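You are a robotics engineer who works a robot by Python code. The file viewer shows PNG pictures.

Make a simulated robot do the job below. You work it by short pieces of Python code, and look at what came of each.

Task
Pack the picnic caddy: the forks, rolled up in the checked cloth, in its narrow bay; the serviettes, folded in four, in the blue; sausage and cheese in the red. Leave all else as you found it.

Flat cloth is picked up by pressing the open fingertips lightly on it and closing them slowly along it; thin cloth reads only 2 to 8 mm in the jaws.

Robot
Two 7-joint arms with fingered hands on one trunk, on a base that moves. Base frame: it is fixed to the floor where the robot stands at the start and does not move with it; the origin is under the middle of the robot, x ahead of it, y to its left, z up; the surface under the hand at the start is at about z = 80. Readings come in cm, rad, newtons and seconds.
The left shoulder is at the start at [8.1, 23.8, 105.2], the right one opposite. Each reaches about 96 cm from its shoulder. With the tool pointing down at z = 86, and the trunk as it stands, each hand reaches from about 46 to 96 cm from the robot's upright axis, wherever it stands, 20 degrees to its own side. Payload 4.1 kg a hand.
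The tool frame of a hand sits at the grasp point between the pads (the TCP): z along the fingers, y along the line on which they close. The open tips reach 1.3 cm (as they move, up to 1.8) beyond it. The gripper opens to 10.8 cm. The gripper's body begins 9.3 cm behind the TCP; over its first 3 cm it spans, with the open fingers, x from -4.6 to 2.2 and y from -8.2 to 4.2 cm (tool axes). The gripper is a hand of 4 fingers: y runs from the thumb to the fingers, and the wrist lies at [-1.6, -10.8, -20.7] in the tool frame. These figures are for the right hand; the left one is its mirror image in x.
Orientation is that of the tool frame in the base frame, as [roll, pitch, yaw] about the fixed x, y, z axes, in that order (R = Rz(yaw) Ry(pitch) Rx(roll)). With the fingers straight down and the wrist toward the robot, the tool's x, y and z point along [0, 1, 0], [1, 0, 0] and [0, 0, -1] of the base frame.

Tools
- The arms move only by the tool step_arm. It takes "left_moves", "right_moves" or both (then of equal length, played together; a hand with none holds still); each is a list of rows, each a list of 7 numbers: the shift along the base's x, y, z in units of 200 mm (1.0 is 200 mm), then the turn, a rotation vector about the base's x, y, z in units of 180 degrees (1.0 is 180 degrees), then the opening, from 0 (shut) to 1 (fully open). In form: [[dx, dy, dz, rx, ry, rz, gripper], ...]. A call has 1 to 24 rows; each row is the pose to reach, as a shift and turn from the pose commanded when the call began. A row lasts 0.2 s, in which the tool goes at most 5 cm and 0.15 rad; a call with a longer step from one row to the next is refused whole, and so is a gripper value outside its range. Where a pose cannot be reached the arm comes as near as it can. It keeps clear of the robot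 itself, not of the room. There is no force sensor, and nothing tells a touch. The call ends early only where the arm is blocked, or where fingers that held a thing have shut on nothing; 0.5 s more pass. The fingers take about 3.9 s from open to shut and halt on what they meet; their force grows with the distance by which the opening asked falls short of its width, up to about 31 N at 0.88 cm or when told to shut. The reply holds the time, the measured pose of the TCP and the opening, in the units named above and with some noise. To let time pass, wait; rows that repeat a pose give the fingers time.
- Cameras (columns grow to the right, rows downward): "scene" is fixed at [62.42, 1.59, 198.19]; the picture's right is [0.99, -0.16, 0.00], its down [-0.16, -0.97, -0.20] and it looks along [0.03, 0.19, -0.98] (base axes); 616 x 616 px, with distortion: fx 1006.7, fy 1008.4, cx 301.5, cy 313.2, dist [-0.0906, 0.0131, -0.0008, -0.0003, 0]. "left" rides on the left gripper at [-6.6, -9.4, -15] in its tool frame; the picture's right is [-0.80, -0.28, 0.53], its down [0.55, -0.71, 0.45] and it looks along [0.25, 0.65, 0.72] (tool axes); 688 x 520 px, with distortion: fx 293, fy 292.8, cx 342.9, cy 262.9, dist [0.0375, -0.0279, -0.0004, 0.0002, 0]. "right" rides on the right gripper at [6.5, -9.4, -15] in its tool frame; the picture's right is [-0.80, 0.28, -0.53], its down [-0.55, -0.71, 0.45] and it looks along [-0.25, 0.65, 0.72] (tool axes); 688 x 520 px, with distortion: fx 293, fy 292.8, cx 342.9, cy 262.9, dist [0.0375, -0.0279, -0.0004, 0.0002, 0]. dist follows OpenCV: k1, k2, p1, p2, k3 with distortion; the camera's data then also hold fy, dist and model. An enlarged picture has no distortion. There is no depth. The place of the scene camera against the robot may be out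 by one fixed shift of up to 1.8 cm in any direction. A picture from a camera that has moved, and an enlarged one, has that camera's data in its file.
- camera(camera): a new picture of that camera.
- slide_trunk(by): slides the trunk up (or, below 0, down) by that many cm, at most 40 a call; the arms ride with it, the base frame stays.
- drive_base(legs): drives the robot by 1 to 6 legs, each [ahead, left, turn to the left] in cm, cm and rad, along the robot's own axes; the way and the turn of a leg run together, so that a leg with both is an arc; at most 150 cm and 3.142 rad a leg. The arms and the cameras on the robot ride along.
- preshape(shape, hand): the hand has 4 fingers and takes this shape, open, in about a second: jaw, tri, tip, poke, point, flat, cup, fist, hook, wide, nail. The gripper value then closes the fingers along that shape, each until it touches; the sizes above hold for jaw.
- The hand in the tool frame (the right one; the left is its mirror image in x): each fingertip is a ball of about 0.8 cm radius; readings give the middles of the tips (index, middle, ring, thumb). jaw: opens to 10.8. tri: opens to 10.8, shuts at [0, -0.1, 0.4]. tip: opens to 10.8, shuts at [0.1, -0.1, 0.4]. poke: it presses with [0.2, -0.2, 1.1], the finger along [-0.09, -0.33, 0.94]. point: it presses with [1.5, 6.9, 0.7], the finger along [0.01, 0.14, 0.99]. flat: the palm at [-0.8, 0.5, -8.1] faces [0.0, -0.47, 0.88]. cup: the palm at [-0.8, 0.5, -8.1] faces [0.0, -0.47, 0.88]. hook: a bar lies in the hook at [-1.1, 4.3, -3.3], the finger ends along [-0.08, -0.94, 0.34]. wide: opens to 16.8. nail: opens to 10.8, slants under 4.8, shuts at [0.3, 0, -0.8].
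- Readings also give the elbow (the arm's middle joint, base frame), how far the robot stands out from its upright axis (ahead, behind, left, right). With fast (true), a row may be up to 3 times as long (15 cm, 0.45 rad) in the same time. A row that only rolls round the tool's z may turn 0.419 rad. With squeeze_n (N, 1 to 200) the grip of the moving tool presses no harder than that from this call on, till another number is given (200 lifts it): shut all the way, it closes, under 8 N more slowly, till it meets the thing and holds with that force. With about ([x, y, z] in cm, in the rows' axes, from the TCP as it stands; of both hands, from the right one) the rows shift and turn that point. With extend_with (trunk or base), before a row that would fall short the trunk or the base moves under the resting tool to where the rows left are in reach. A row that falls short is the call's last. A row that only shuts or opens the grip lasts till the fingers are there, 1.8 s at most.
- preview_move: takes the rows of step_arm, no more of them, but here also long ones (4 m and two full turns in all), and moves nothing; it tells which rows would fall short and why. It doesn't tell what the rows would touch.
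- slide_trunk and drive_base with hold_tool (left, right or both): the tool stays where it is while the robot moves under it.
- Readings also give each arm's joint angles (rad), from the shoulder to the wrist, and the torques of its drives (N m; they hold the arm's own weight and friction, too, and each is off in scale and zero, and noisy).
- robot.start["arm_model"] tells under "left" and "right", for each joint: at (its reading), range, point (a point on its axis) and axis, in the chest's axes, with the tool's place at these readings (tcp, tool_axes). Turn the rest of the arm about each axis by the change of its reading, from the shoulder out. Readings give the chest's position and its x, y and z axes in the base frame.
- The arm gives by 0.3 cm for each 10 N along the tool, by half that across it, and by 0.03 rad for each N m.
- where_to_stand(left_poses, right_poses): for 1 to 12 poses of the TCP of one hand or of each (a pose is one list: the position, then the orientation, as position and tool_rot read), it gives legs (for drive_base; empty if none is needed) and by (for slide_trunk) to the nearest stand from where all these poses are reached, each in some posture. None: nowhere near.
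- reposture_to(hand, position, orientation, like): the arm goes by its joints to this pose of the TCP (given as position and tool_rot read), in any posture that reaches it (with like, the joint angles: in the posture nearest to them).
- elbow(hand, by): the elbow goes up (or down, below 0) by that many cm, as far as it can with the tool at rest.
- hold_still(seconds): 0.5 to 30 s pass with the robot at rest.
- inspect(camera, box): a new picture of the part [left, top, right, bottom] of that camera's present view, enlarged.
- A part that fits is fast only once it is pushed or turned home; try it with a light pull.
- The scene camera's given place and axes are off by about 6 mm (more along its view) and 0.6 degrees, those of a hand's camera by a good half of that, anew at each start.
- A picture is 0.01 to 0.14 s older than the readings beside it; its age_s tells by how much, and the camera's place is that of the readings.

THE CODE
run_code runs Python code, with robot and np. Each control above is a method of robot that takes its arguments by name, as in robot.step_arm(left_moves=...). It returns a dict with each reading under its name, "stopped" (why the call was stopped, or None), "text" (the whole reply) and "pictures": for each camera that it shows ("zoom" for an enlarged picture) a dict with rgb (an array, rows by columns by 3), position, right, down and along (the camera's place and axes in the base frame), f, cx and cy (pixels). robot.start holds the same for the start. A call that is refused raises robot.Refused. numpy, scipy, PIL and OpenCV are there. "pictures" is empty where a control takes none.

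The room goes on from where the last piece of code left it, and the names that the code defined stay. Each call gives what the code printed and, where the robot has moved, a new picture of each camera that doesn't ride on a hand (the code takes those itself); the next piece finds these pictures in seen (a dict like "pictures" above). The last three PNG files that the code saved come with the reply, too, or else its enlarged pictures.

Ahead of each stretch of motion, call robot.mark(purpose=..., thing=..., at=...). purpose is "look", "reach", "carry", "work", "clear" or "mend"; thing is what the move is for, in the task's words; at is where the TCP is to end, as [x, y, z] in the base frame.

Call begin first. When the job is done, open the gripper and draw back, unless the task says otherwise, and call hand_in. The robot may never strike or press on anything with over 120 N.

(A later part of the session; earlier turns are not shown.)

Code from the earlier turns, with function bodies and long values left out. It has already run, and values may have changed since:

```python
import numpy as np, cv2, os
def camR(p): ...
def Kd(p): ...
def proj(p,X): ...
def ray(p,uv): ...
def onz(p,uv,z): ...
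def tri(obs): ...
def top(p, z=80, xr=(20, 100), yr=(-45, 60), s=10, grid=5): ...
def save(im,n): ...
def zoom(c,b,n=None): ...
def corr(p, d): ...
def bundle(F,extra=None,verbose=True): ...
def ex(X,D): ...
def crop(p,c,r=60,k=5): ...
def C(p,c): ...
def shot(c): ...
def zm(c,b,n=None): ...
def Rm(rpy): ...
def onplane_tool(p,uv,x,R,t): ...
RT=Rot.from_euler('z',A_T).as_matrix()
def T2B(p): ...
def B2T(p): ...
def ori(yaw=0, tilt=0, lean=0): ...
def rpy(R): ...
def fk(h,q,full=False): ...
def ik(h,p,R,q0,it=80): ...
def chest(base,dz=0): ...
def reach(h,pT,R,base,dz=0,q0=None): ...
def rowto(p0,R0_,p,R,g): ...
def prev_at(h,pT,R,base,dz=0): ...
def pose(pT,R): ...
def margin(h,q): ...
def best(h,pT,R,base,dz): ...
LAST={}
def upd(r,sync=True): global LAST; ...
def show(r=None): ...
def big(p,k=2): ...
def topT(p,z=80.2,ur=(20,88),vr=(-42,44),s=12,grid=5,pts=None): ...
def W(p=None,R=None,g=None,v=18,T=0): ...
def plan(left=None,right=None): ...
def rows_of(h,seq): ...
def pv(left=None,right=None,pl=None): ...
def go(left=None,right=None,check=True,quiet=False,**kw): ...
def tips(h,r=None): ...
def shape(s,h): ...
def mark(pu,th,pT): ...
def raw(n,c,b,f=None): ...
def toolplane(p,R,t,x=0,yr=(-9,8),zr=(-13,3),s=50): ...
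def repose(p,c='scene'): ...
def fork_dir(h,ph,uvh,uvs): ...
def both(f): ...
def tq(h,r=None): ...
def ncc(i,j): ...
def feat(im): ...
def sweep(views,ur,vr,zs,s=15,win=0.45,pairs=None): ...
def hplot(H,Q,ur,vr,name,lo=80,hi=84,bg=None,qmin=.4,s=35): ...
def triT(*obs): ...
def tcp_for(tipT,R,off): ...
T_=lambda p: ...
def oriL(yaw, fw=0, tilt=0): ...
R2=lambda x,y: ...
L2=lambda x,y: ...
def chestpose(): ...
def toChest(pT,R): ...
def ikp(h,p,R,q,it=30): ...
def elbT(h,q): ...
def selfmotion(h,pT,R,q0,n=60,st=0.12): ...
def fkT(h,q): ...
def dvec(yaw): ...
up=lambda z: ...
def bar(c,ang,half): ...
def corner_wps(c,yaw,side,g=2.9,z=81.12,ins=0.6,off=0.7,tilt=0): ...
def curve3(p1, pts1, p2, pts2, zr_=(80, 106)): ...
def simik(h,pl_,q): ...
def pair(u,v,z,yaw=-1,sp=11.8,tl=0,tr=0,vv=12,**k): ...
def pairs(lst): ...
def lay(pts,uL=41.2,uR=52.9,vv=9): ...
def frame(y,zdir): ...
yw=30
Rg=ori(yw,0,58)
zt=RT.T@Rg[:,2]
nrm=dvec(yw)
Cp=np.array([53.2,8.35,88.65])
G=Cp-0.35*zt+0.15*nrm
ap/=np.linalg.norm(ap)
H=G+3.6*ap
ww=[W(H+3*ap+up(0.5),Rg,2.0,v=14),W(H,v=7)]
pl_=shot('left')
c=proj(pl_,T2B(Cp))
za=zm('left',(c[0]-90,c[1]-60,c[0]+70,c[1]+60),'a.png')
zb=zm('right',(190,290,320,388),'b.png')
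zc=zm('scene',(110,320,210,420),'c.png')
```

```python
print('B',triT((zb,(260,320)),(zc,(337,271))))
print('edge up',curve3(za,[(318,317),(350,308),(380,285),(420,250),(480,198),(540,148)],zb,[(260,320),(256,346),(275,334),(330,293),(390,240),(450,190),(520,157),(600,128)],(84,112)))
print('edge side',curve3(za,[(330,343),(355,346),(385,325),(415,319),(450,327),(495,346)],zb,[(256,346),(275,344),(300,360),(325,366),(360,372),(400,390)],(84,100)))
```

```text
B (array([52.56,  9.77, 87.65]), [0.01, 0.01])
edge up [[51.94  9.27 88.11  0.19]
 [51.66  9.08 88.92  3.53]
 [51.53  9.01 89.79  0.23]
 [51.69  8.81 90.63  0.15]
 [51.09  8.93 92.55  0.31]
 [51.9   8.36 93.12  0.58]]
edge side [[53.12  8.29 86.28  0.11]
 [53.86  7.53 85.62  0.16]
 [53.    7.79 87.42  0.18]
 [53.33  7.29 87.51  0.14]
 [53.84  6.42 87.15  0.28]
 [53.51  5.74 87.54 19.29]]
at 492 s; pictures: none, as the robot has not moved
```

```python
import time
ims=[]
for i in range(4):
    zb=zm('right',(220,330,280,375));ims.append(cv2.resize(zb['rgb'],(344,260)));time.sleep(0.15)
save(np.vstack([np.hstack(ims[:2]),np.hstack(ims[2:])]),'a.png')
zb=zm('right',(190,290,320,388),'b.png')
```

```text
at 492 s; pictures: a.png, b.png
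```

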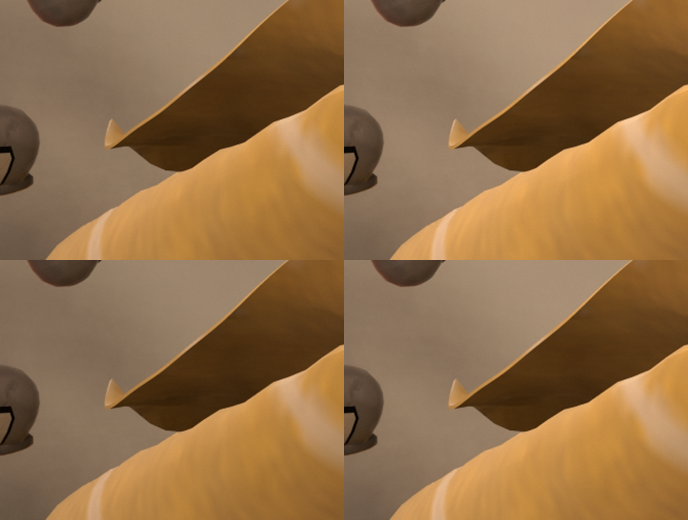

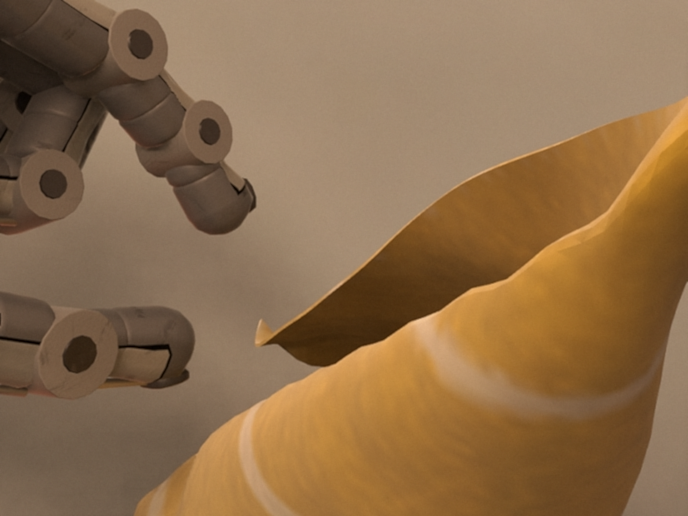

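```python
Cp=np.array([52.5,8.25,88.65]);Rg=ori(34,0,58);zt=RT.T@Rg[:,2];nrm=dvec(34)
G=Cp-0.35*zt+0.1*nrm
mark('reach','yellow serviette corner',G)
r=go(left=[W(G+2.1*dvec(130)+up(.5),Rg,v=5),W(G,v=5),W(None,None,0.3,T=1.0),W(None,None,0,T=.5)]);print(tips('left'))
pl_=shot('left');c=proj(pl_,T2B(Cp))
za=zm('left',(c[0]-80,c[1]-60,c[0]+80,c[1]+60),'a.png')
zb=zm('right',(190,290,320,388),'b.png')
```

```text
left N 13 t 496.3 T [52.44  8.58 88.82] err [ 0.02  0.03 -0.02] rerr [ 0.   0.1 -0. ] gap 0.32 q [ 0.34  0.51 -0.85  2.01 -0.27 -1.03  2.18]
[[53.05  8.6  88.81]
 [48.95 13.32 91.36]
 [47.83 14.45 90.36]
 [52.15  7.98 88.89]]
at 497 s; pictures: scene, a.png, b.png
```

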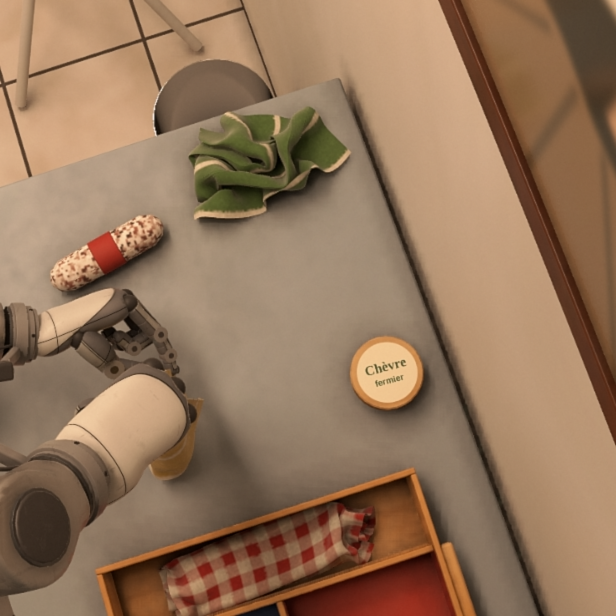

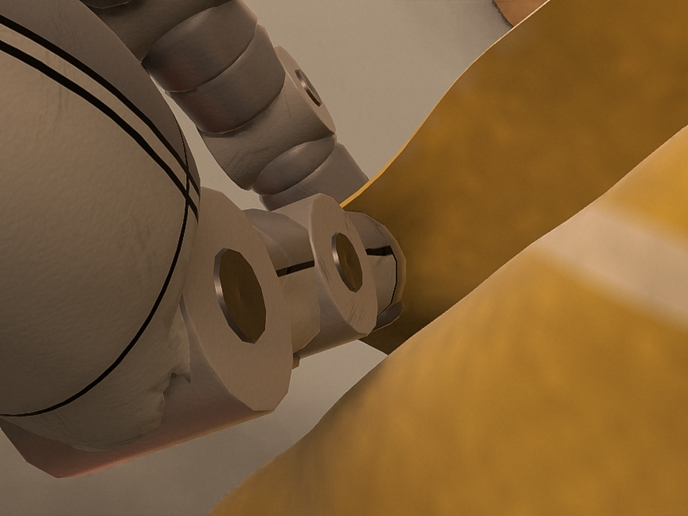

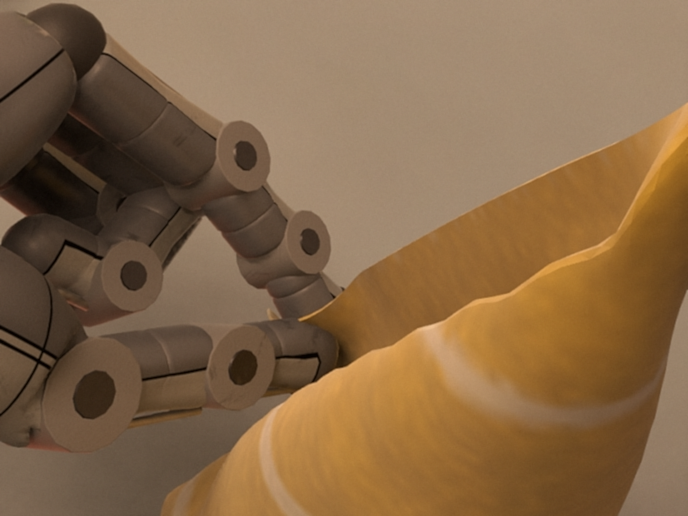

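```python
Lw=[W((50.3,14.3,94),ori(20,0,42),v=13),W((47.3,17.8,102),ori(5,0,20),v=13),W((44.5,18.4,109.5),ori(-6,0,0),v=11)]
Rw=[W((49,0,111),ori(14,0,-8)),W((46.5,-3.5,110),ori(9,0,-4)),W((44.5,-4.9,109.5),ori(6,0,0))]
print(pv(Lw,Rw)[2][:60])
for h in ('left','right'): print(simik(h,plan(Lw,Rw),np.array(LAST[h+'_joint angles']))[::3])
mark('work','yellow serviette',(44.5,18.4,109.5))
r=go(Lw,Rw)
pl_=shot('left');pr=shot('right');save(big(pl_),'a.png');save(big(pr),'b.png')
z5=zm('scene',(0,200,330,530),'c.png')
```

```text
every row is in reach
left fingertips at the last pose, as n
[[ 0.37  0.57 -0.85  2.05 -0.18 -1.05  2.13]
 [ 0.54  0.84 -0.86  2.23  0.24 -1.14  1.94]
 [ 0.76  1.03 -0.89  2.35  0.61 -1.26  1.73]
 [ 1.01  1.1  -0.92  2.42  0.87 -1.45  1.55]
 [ 1.21  1.1  -0.94  2.45  1.04 -1.62  1.43]]
[[ 1.33  0.79 -0.95  2.12  1.07 -1.45  1.28]
 [ 1.31  0.83 -0.97  2.21  1.04 -1.52  1.38]
 [ 1.29  0.88 -0.98  2.29  1.02 -1.59  1.46]
 [ 1.3   0.9  -1.    2.36  1.01 -1.67  1.52]
 [ 1.31  0.9  -1.02  2.4   1.01 -1.74  1.57]]
left N 13 t 500.0 T [ 44.51  18.55 109.44] err [ 0.01  0.15 -0.06] rerr [0.  0.2 0.1] gap 0.19 q [ 1.21  1.1  -0.93  2.46  1.05 -1.63  1.43]
right N 13 t 500.0 T [ 44.55  -4.8  109.55] err [0.05 0.1  0.05] rerr [-0.2  0.1  0. ] gap 0.17 q [ 1.32  0.9  -1.02  2.41  1.02 -1.74  1.58]
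at 502 s; pictures: scene, a.png, b.png, c.png
```

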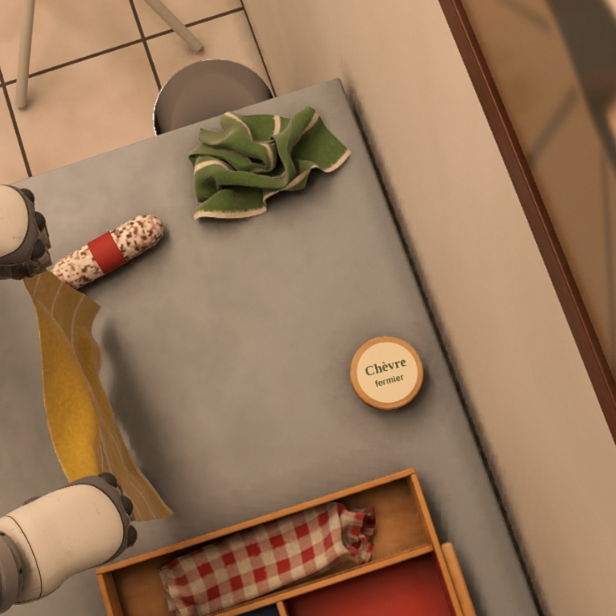

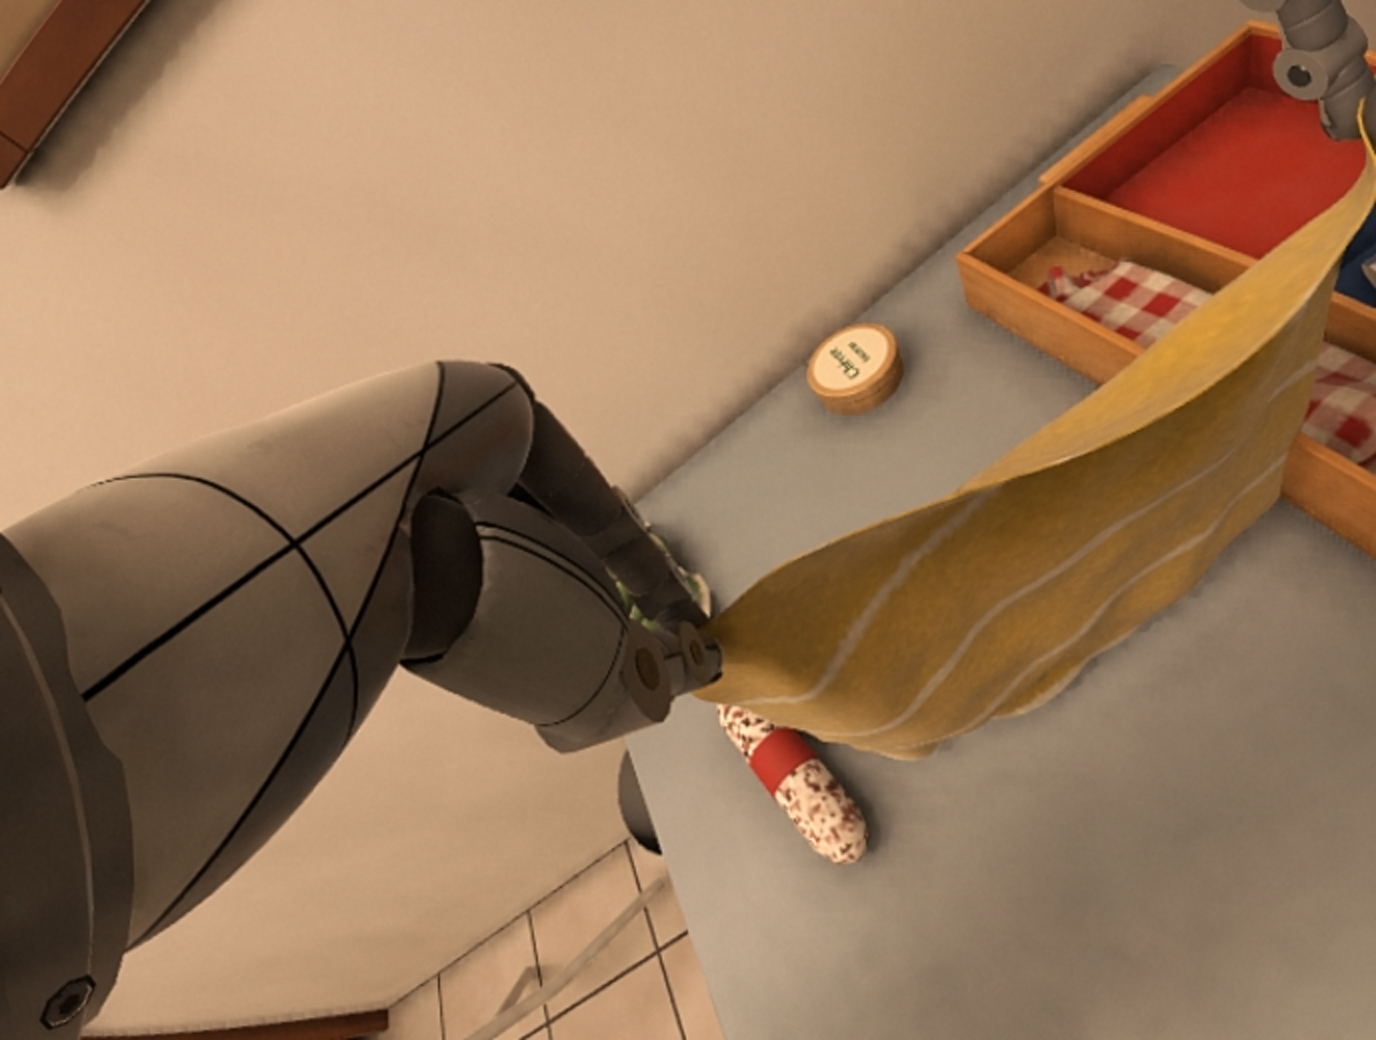

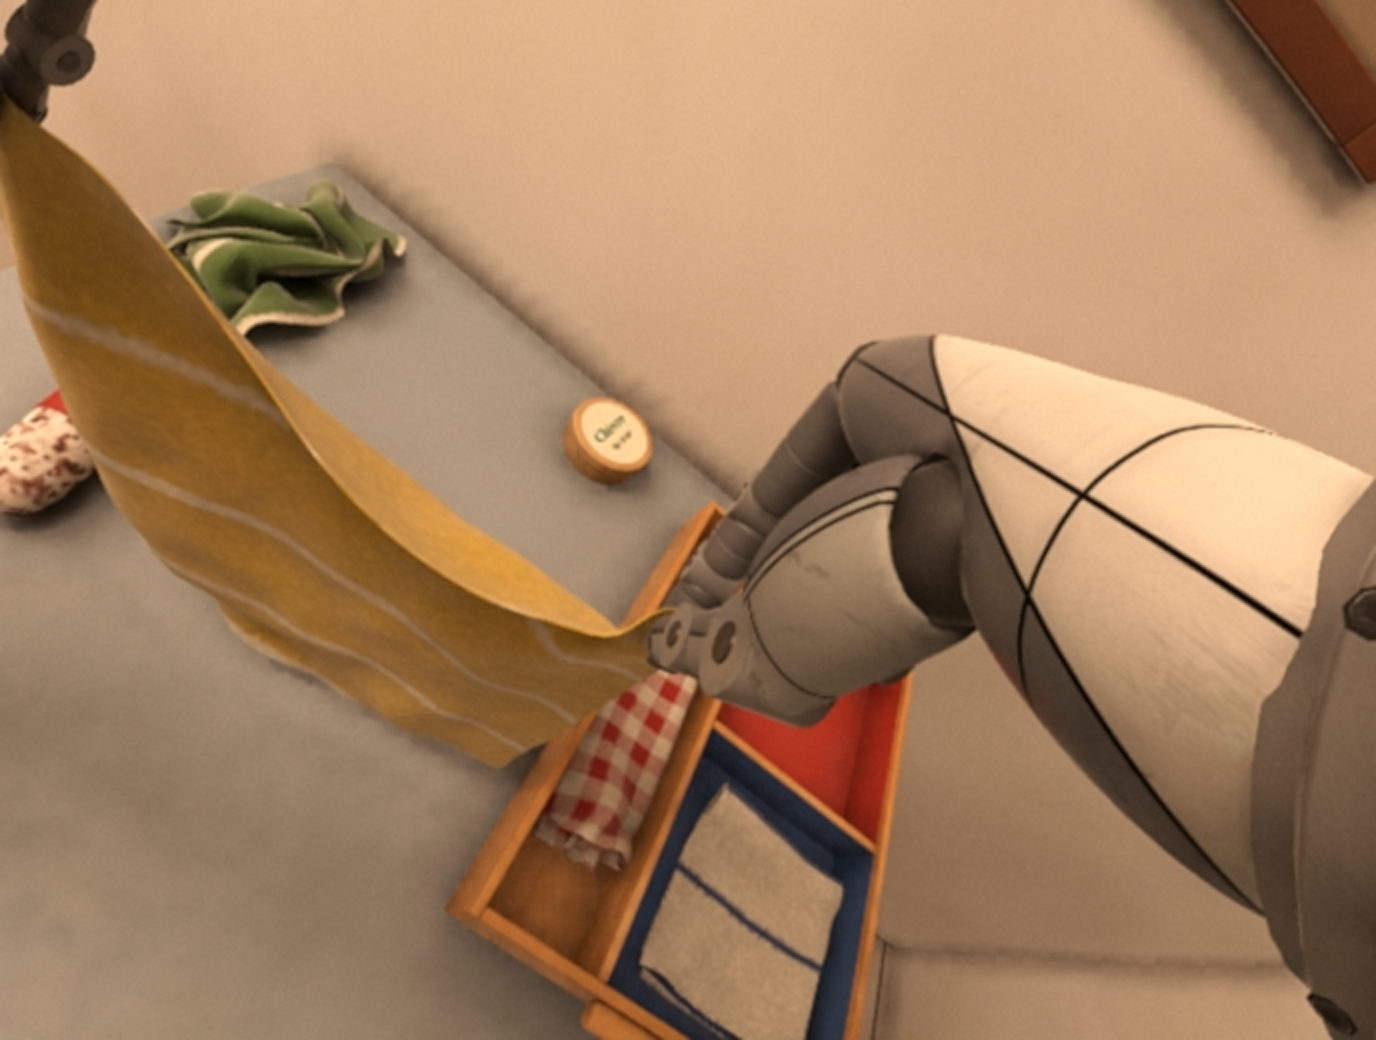

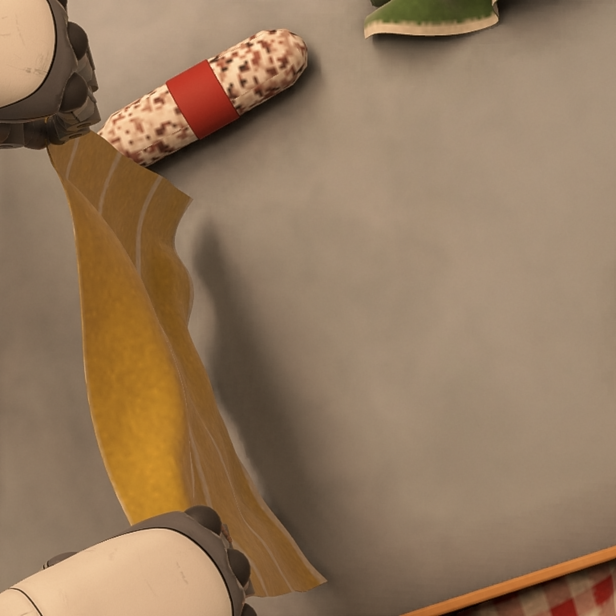

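```python
E=curve3(pr,np.array([(45,128),(100,180),(160,245),(235,330),(290,430),(350,500),(420,560),(500,605),(560,625),(610,636),(650,618)])/2,pl_,np.array([(720,620),(765,575),(850,535),(960,490),(1050,465),(1150,420),(1250,355),(1310,290),(1350,235),(1375,170),(1362,110)])/2,(95,115))
print(E);print(np.linalg.norm(np.diff(E[:,:3],axis=0),axis=1).sum())
za=zm('left',(430,220,660,392),'a.png')
zb=zm('right',(60,230,290,402),'b.png')
print(tips('left')[[0,3]].mean(0),tips('right')[[0,3]].mean(0))
```

```text
[[ 43.69  14.96 111.38   1.08]
 [ 45.46  15.92 108.56   0.03]
 [ 44.82  13.27 108.86   0.21]
 [ 44.76  10.92 107.87   0.09]
 [ 42.94   7.49 108.5    0.13]
 [ 42.45   5.18 108.26   0.1 ]
 [ 41.88   2.65 109.01   0.03]
 [ 48.94  -0.05  95.27   0.04]
 [ 42.99  -1.48 108.62   0.15]
 [ 43.68  -2.95 108.65   0.2 ]
 [ 44.38  -3.5  109.73   0.24]]
51.156788586619065
[ 44.52  18.37 109.28] [ 44.51  -4.56 109.29]
at 502 s; pictures: a.png, b.png
```

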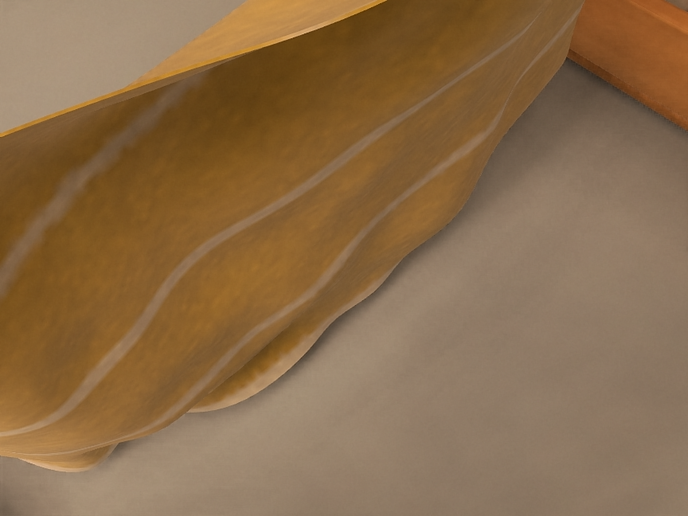

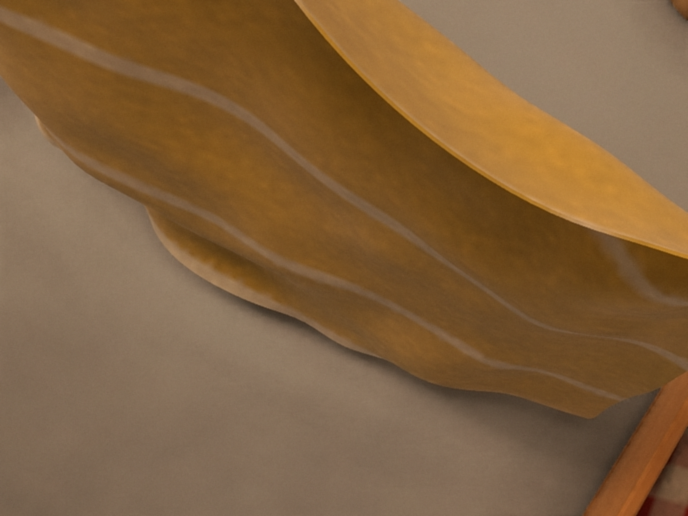

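```python
zc=zm('scene',(30,285,260,525),'c.png')
print('corner R',B2T(onz(zc,(0,0),80)))
for q in [(568,57),(460,210),(400,262),(330,325),(260,392),(200,410),(100,462)]:
    print(q,curve3(za,[q],zb,[(40,122),(90,175),(150,210),(160,240),(190,268),(270,308),(350,348),(440,385),(520,400),(590,417)],(79,92)))
```

```text
corner R [38.68 25.8  80.  ]
(568, 57) [[46.73 -6.03 86.77  2.94]]
(460, 210) [[45.34 -0.54 83.41  0.22]]
(400, 262) [[45.92  1.46 79.6   0.15]]
(330, 325) [[45.51  5.29 79.    0.94]]
(260, 392) [[43.8   9.81 83.5   0.1 ]]
(200, 410) [[44.51 12.07 83.2   0.08]]
(100, 462) [[45.18 16.77 82.21  0.1 ]]
at 502 s; pictures: c.png
```

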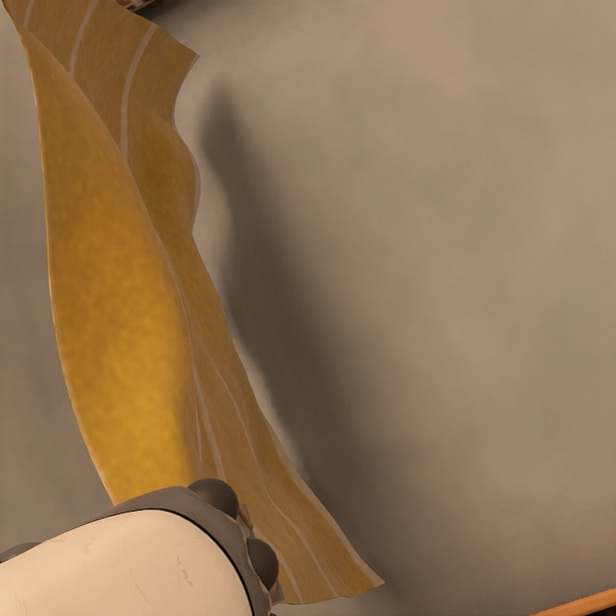

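```python
mark('work','yellow serviette',(45,19,106.8))
Lw=[W((43.8,19.05,108.6),ori(-4,-3,0),v=6),W((44,19.05,106.9),v=5)]
Rw=[W((43.8,-5.4,108.6),ori(4,-3,0),v=6),W((44,-5.4,106.9),v=5)]
r=go(Lw,Rw)
pl_=shot('left');pr=shot('right');save(big(pl_),'a.png');save(big(pr),'b.png')
zc=zm('scene',(20,270,290,540),'c.png')
```

```text
left N 4 t 503.1 T [ 44.03  19.1  106.9 ] err [0.03 0.05 0.  ] rerr [-0.2  0.1  0. ] gap 0.17 q [ 1.17  1.09 -0.95  2.46  1.04 -1.64  1.46]
right N 4 t 503.1 T [ 43.95  -5.31 106.94] err [-0.05  0.09  0.04] rerr [ 0.1 -0.1  0.1] gap 0.17 q [ 1.28  0.9  -1.04  2.41  1.02 -1.74  1.61]
at 504 s; pictures: scene, a.png, b.png, c.png
```

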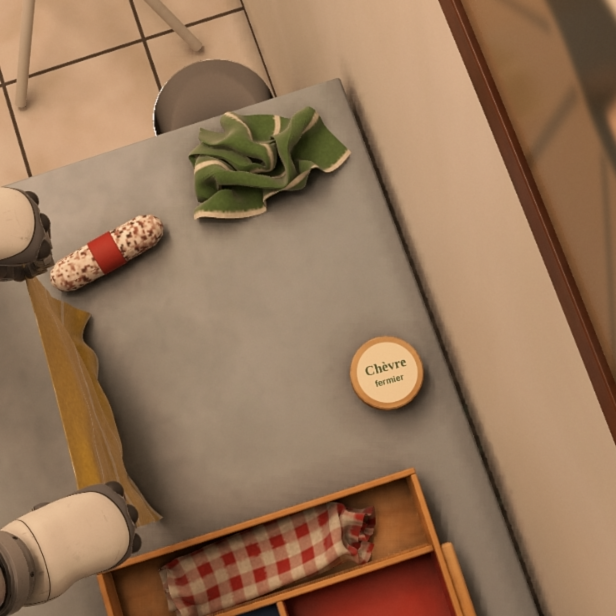

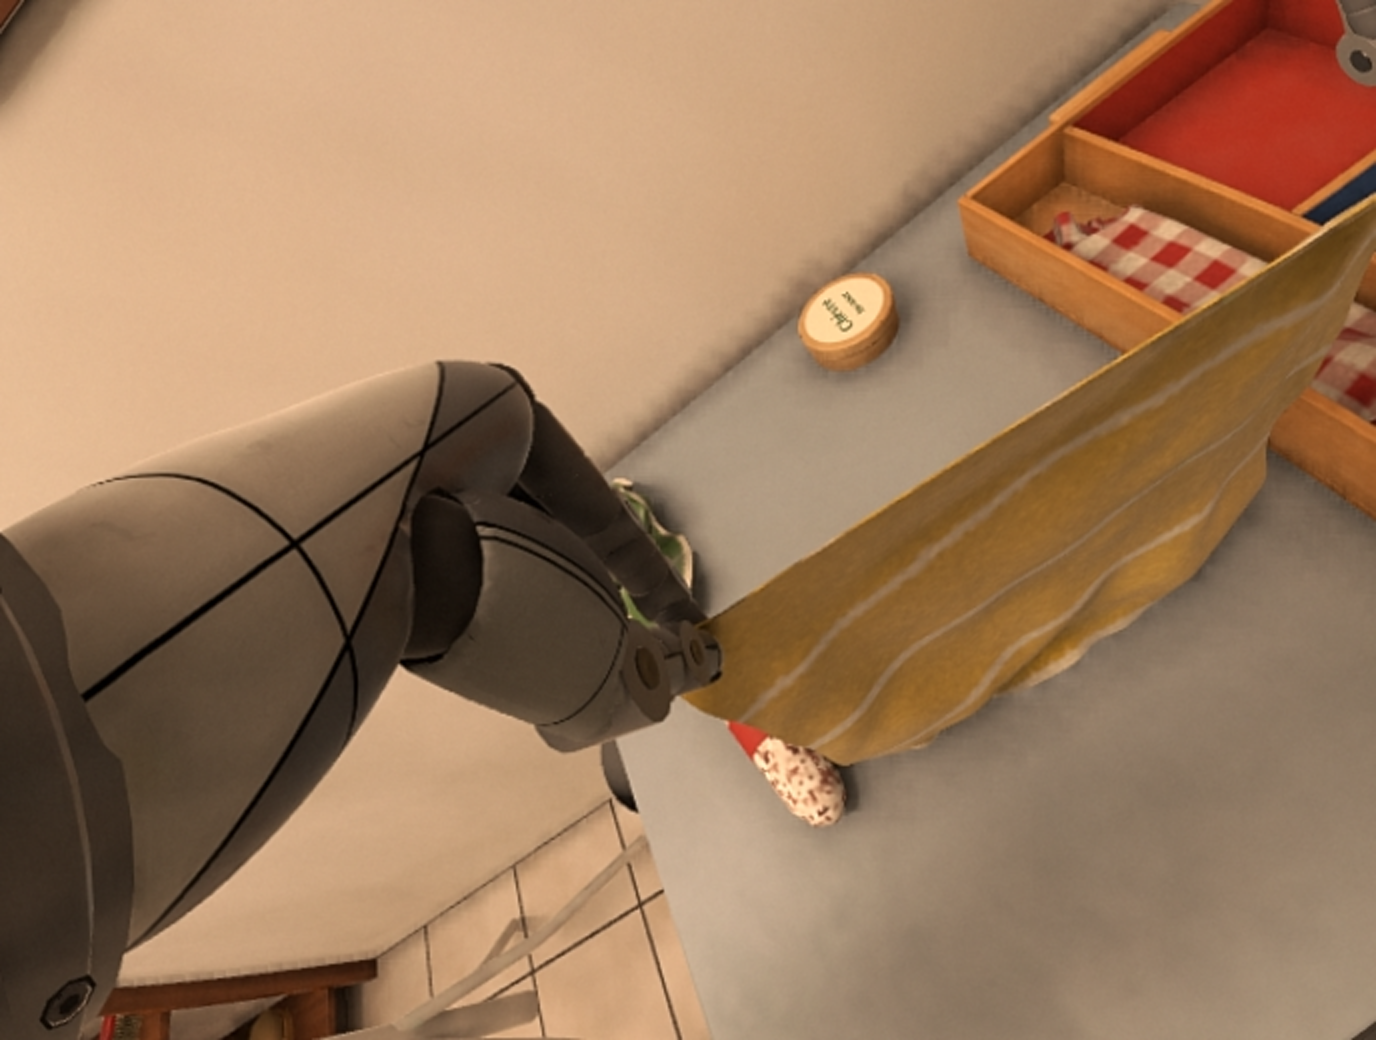

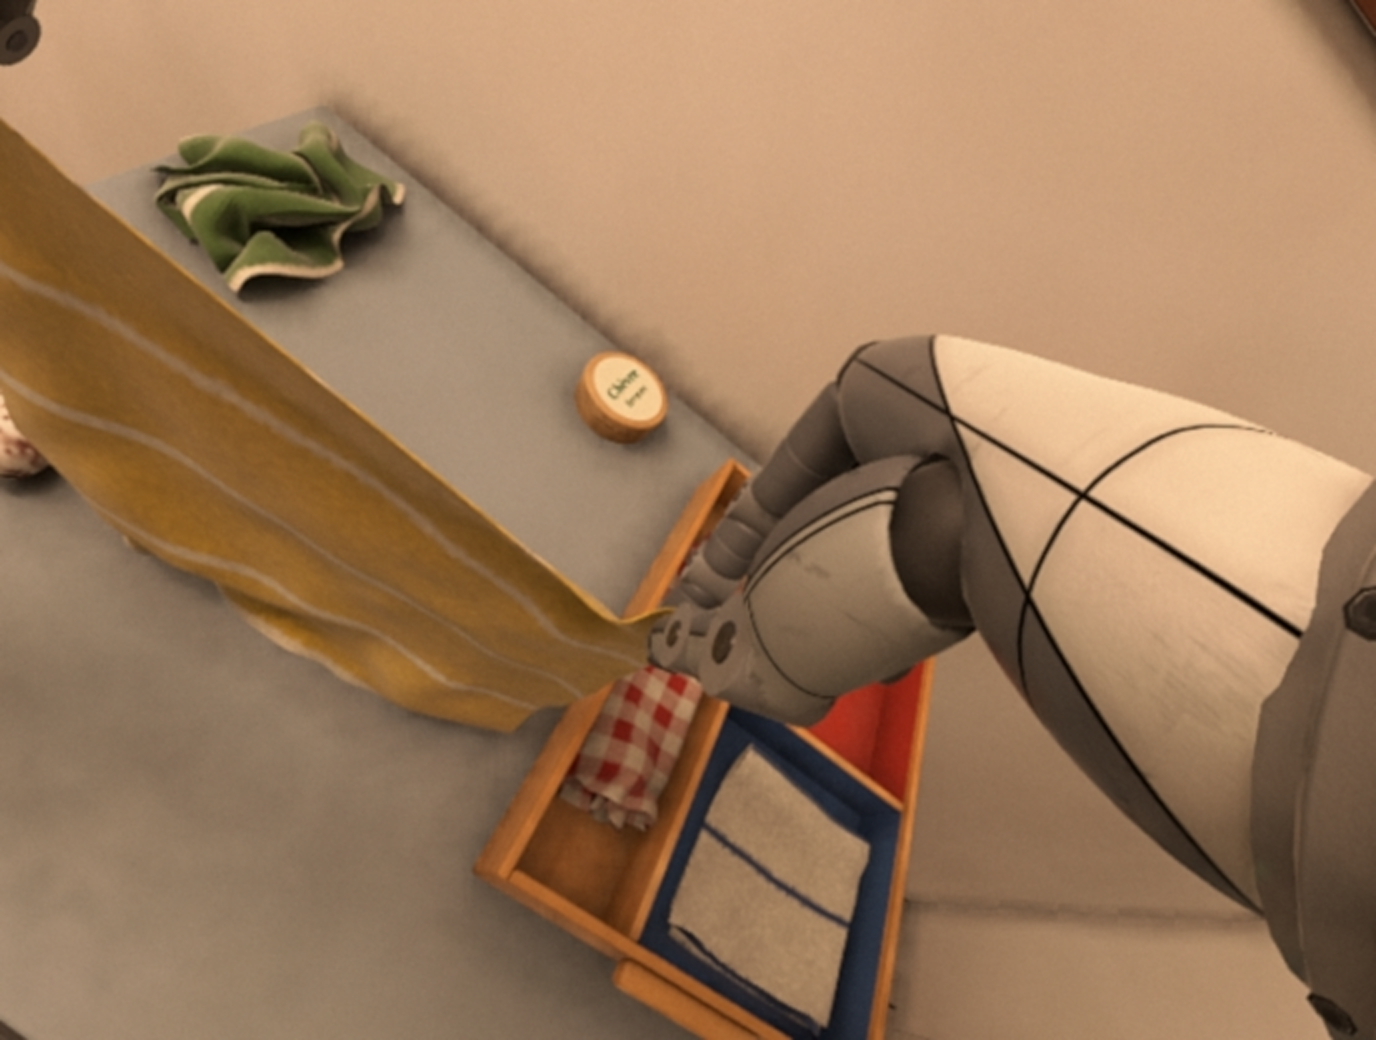

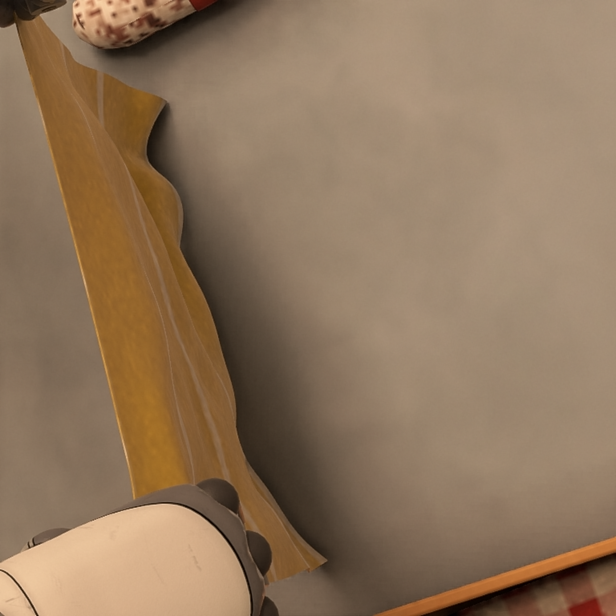

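```python
def both(lst,vL=18.95,vR=-5.3,vv=14,yaw=4):
    return dict(left=[W((u,vL,z),ori(-yaw,t),v=vv) for u,z,t in lst],right=[W((u,vR,z),ori(yaw,t),v=vv) for u,z,t in lst])
mark('work','yellow serviette',(56,19,101))
r=go(**both([(48,106.9,-6),(52,105,-10),(56,101,-12)]))
pl_=shot('left');pr=shot('right');save(big(pl_),'a.png');save(big(pr),'b.png')
zc=zm('scene',(20,240,320,540),'c.png')
```

```text
left N 7 t 505.4 T [ 56.02  19.02 100.96] err [ 0.02  0.07 -0.04] rerr [-0.1  0.2 -0.2] gap 0.13 q [ 1.2   0.92 -1.05  1.95  1.09 -1.49  1.16]
right N 7 t 505.4 T [ 56.05  -5.22 100.97] err [ 0.05  0.08 -0.03] rerr [-0.1 -0.1 -0.1] gap 0.06 q [ 1.27  0.78 -1.1   1.91  1.06 -1.54  1.28]
at 506 s; pictures: scene, a.png, b.png, c.png
```

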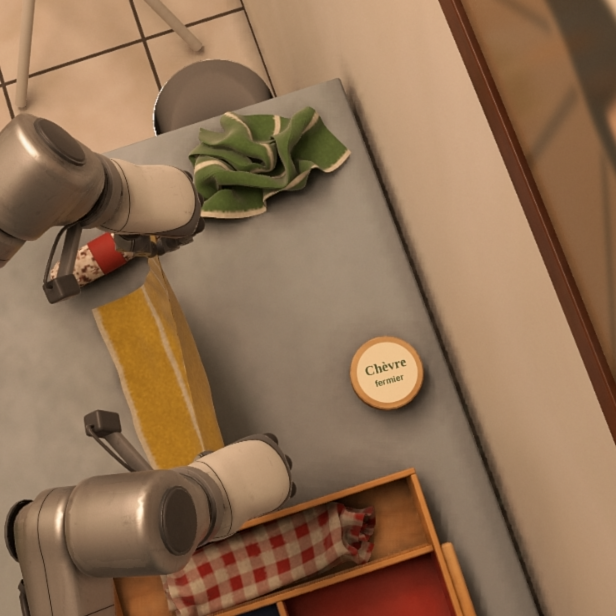

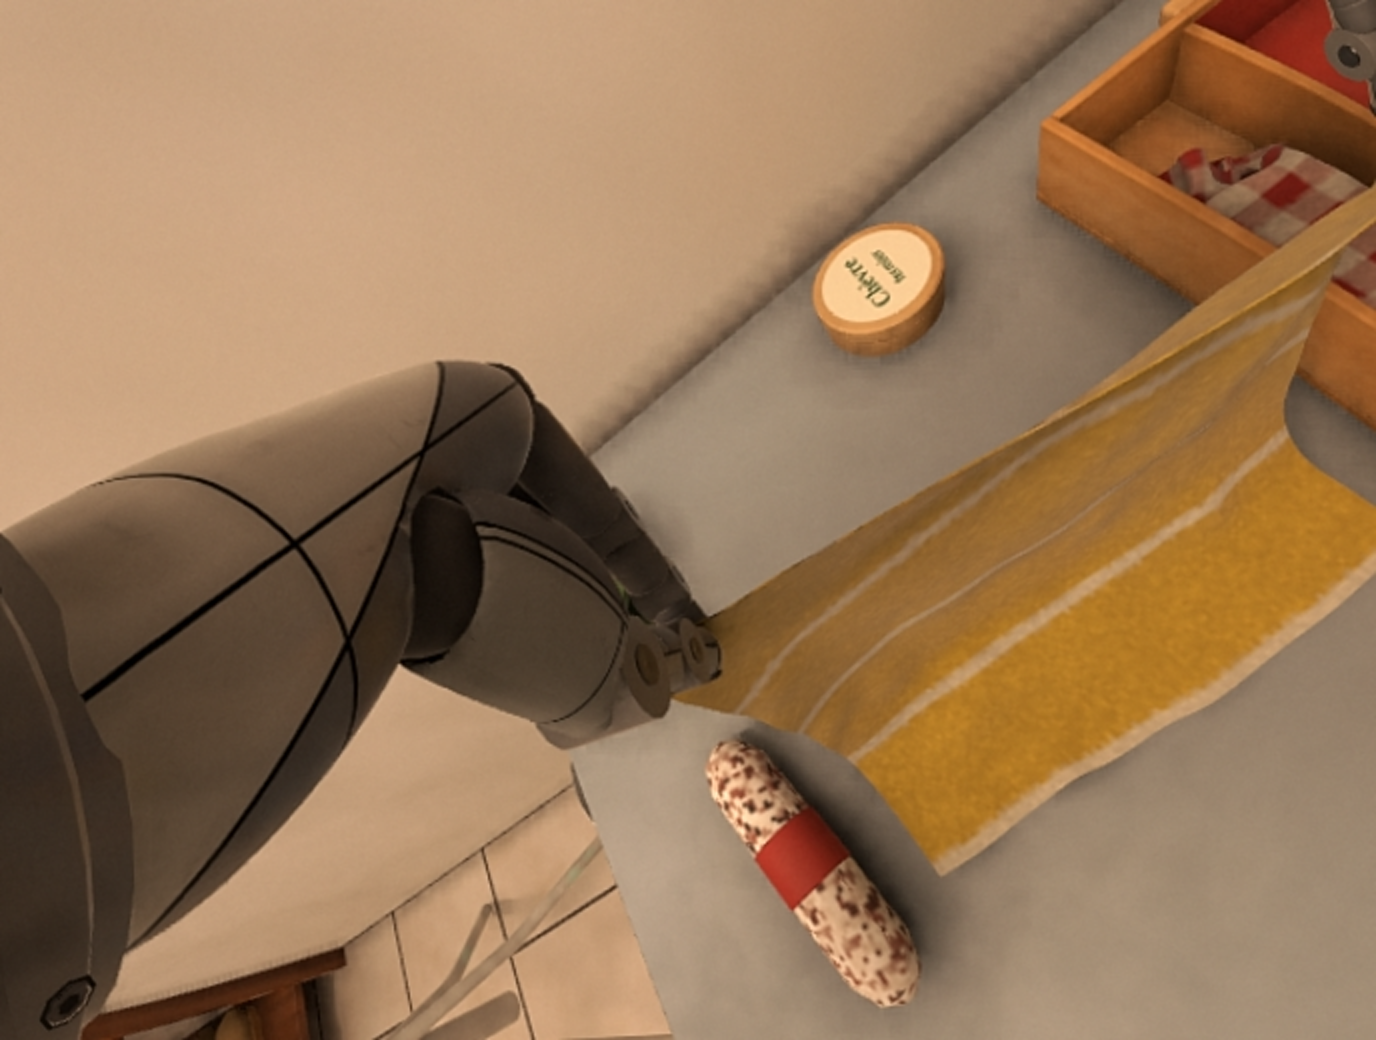

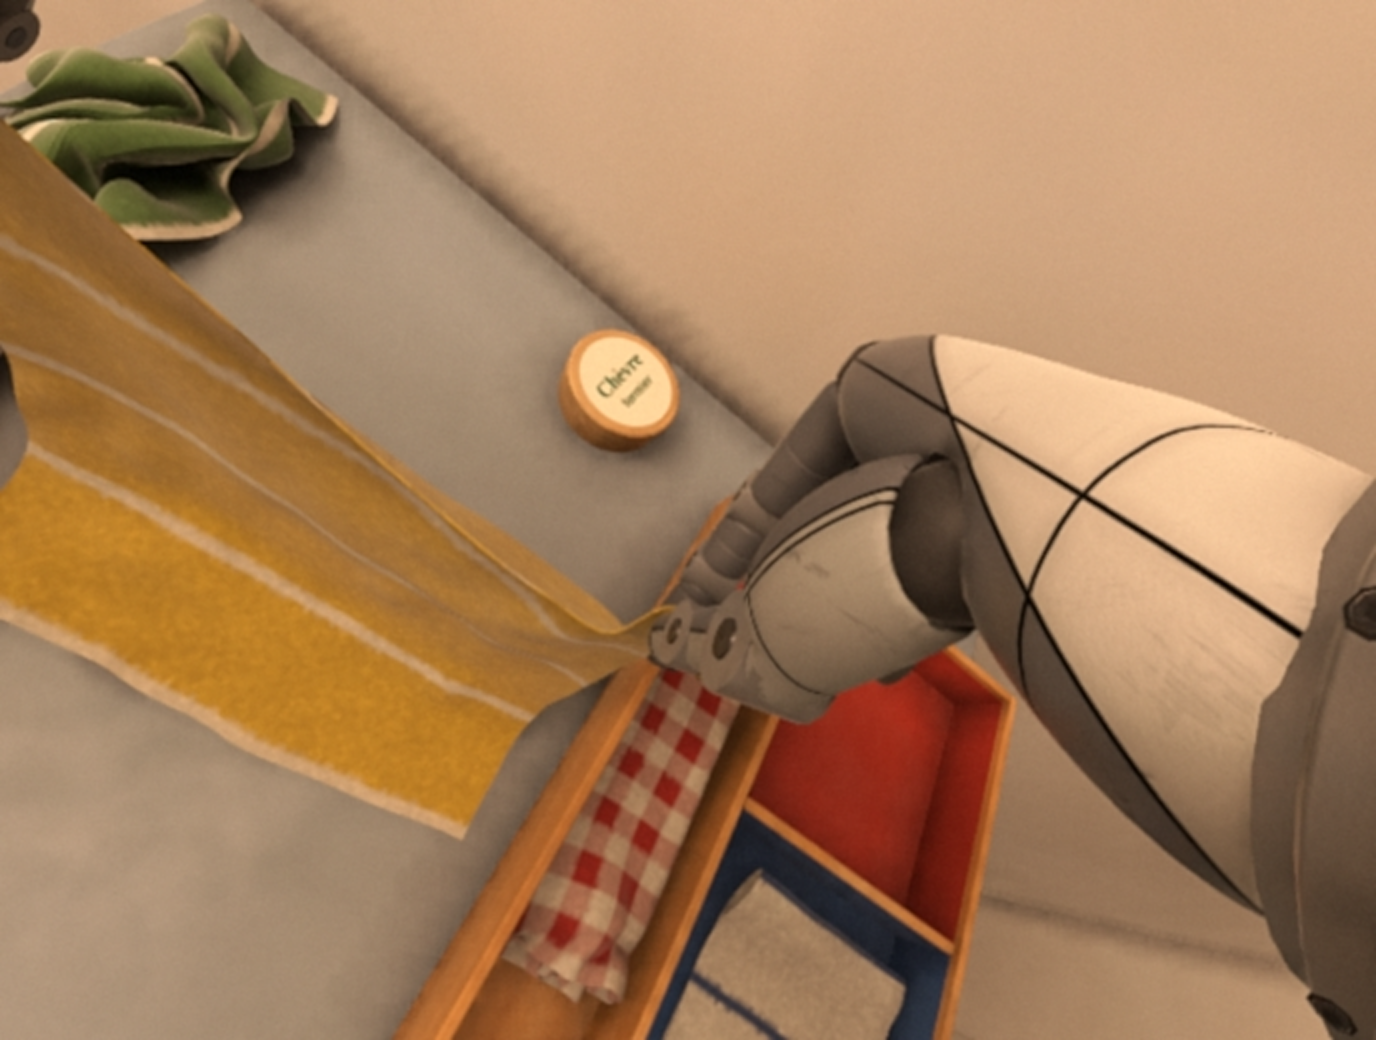

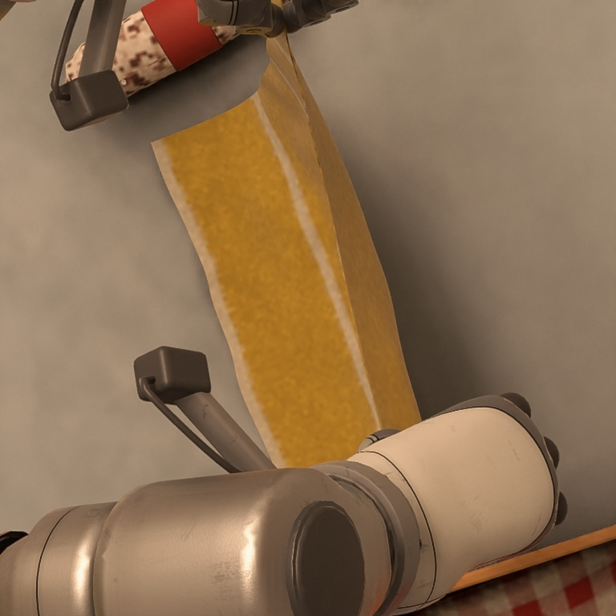

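```python
print('C left',B2T(onz(zc,(150,143),80.25)),B2T(onz(pl_,(941/2,876/2),80.25)))
print('D right',B2T(onz(pr,(464/2,840/2),80.25)))
print('hem',[B2T(onz(zc,q,80.25)).round(1) for q in [(175,205),(205,275),(230,350),(262,445)]])
print('stripe',[B2T(onz(zc,q,80.5)).round(1) for q in [(256,97),(300,215),(350,340),(378,425)]])
print('side R',[B2T(onz(pr,np.array(q)/2,80.25)).round(1) for q in [(490,785),(515,738)]],'side L',[B2T(onz(zc,q,80.25)).round(1) for q in [(190,127),(230,108)]])
zb=zm('right',(290,280,400,362),'b.png');za=zm('left',(300,280,410,362),'a.png')
```

```text
C left [45.59 20.17 80.25] [45.77 20.17 80.25]
D right [47.68 -7.05 80.25]
hem [array([45.9, 16.2, 80.2]), array([46.4, 11.6, 80.2]), array([46.5,  7. , 80.2]), array([46.6,  1.2, 80.2])]
stripe [array([52.3, 20.8, 80.5]), array([52.7, 13.2, 80.5]), array([53.2,  5.3, 80.5]), array([53.3,  0.1, 80.5])]
side R [array([50.5, -6.6, 80.2]), array([53.2, -6.4, 80.2])] side L [array([48.1, 20.3, 80.2]), array([50.7, 20.7, 80.2])]
at 506 s; pictures: b.png, a.png
```

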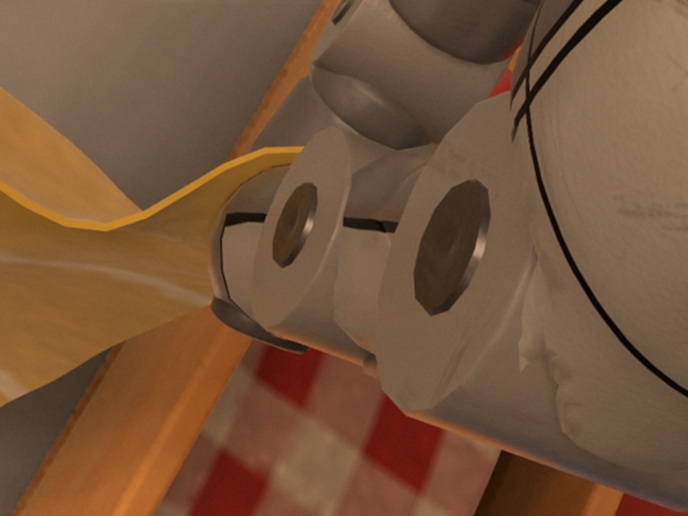

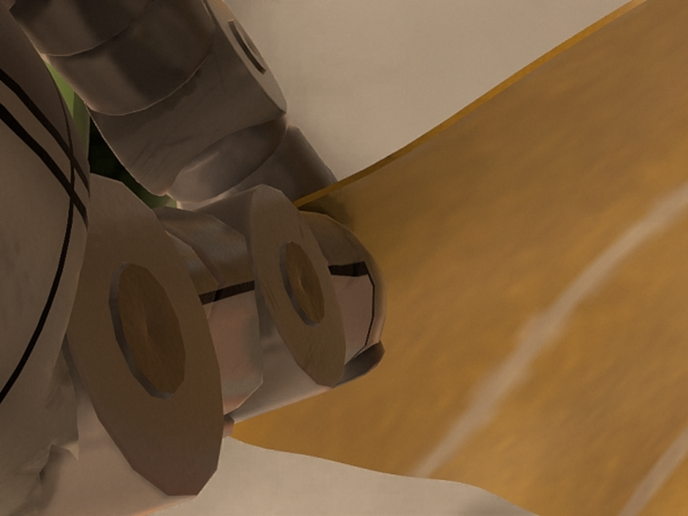

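```python
def fold_wps(CL,CR,lst,inL=1.35,inR=1.65,vv=12):
    CL=np.array([*CL,0.]);CR=np.array([*CR,0.]);e=(CL-CR)/np.linalg.norm(CL-CR);n=np.array([e[1],-e[0],0]);yw=np.degrees(np.arctan2(n[1],n[0]))
    L=[W(CL-inL*e+s*n+up(z),ori(yw-3,t),v=vv if z>83.5 else 6) for s,z,t in lst]
    R=[W(CR+inR*e+s*n+up(z),ori(yw+2,t,3*max(t,0)/40),v=vv if z>83.5 else 6) for s,z,t in lst]
    return dict(left=L,right=R)
k=fold_wps((45.65,20.17),(47.68,-7.05),[(13,96.3,-8),(14.8,90.8,5),(9.5,89,22),(4.3,85.8,35),(1.7,82.9,40)])
print([w['p'].round(1) for w in k['left']],[w['p'].round(1) for w in k['right']])
print(pv(**k)[2][:60])
for h in ('left','right'): print(simik(h,plan(**k),np.array(LAST[h+'_joint angles']))[::2])
```

```text
[array([58.7, 19.8, 96.3]), array([60.5, 19.9, 90.8]), array([55.2, 19.5, 89. ]), array([50. , 19.1, 85.8]), array([47.4, 19. , 82.9])] [array([60.5, -4.4, 96.3]), array([62.3, -4.3, 90.8]), array([57. , -4.7, 89. ]), array([51.8, -5.1, 85.8]), array([49.3, -5.3, 82.9])]
every row is in reach
left fingertips at the last pose, as n
[[ 1.19  0.91 -1.06  1.92  1.05 -1.47  1.17]
 [ 1.14  0.88 -1.1   1.88  0.94 -1.43  1.22]
 [ 1.04  0.86 -1.16  1.87  0.66 -1.3   1.29]
 [ 0.91  0.87 -1.2   1.95  0.29 -1.25  1.44]
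 [ 0.75  0.87 -1.25  2.06 -0.13 -1.29  1.59]
 [ 0.6   0.85 -1.31  2.05 -0.51 -1.31  1.71]
 [ 0.54  0.83 -1.34  2.01 -0.66 -1.31  1.77]
 [ 0.51  0.82 -1.36  1.99 -0.74 -1.31  1.81]]
[[ 1.26  0.76 -1.12  1.86  1.03 -1.5   1.25]
 [ 1.24  0.71 -1.16  1.76  0.94 -1.4   1.19]
 [ 1.14  0.69 -1.22  1.74  0.68 -1.27  1.26]
 [ 1.02  0.71 -1.28  1.84  0.31 -1.23  1.41]
 [ 0.87  0.73 -1.34  1.97 -0.1  -1.29  1.55]
 [ 0.74  0.72 -1.41  1.97 -0.46 -1.31  1.67]
 [ 0.68  0.71 -1.45  1.94 -0.61 -1.31  1.72]
 [ 0.65  0.71 -1.47  1.91 -0.69 -1.31  1.76]]
at 506 s; pictures: scene
```

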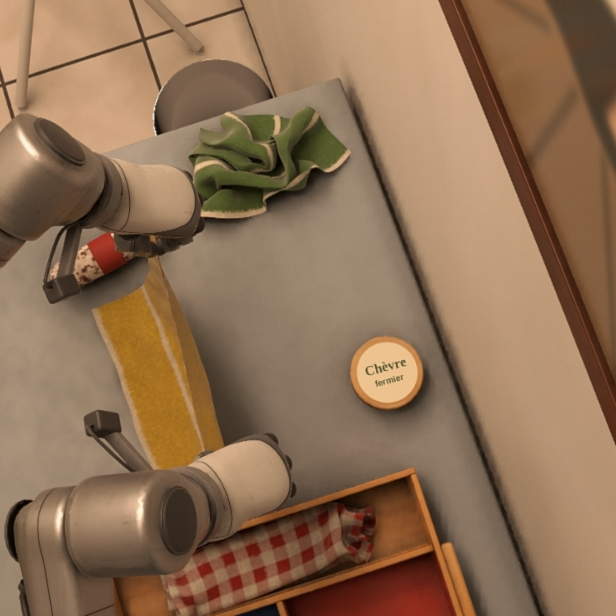

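```python
mark('work','yellow serviette',k['left'][-1]['p'])
r=go(**k)
pl_=shot('left');pr=shot('right');save(big(pl_),'a.png');save(big(pr),'b.png')
zc=zm('scene',(40,240,340,540),'c.png')
```

```text
left N 15 t 509.5 T [47.45 19.01 82.86] err [ 0.    0.06 -0.04] rerr [-0.2 -0.  -0. ] gap 0.11 q [ 0.5   0.82 -1.35  1.99 -0.74 -1.3   1.8 ]
right N 15 t 509.5 T [49.2  -5.19 82.93] err [-0.05  0.09  0.03] rerr [0.1 0.  0. ] gap 0.0 q [ 0.64  0.71 -1.45  1.92 -0.69 -1.31  1.75]
at 509 s; pictures: scene, a.png, b.png, c.png
```

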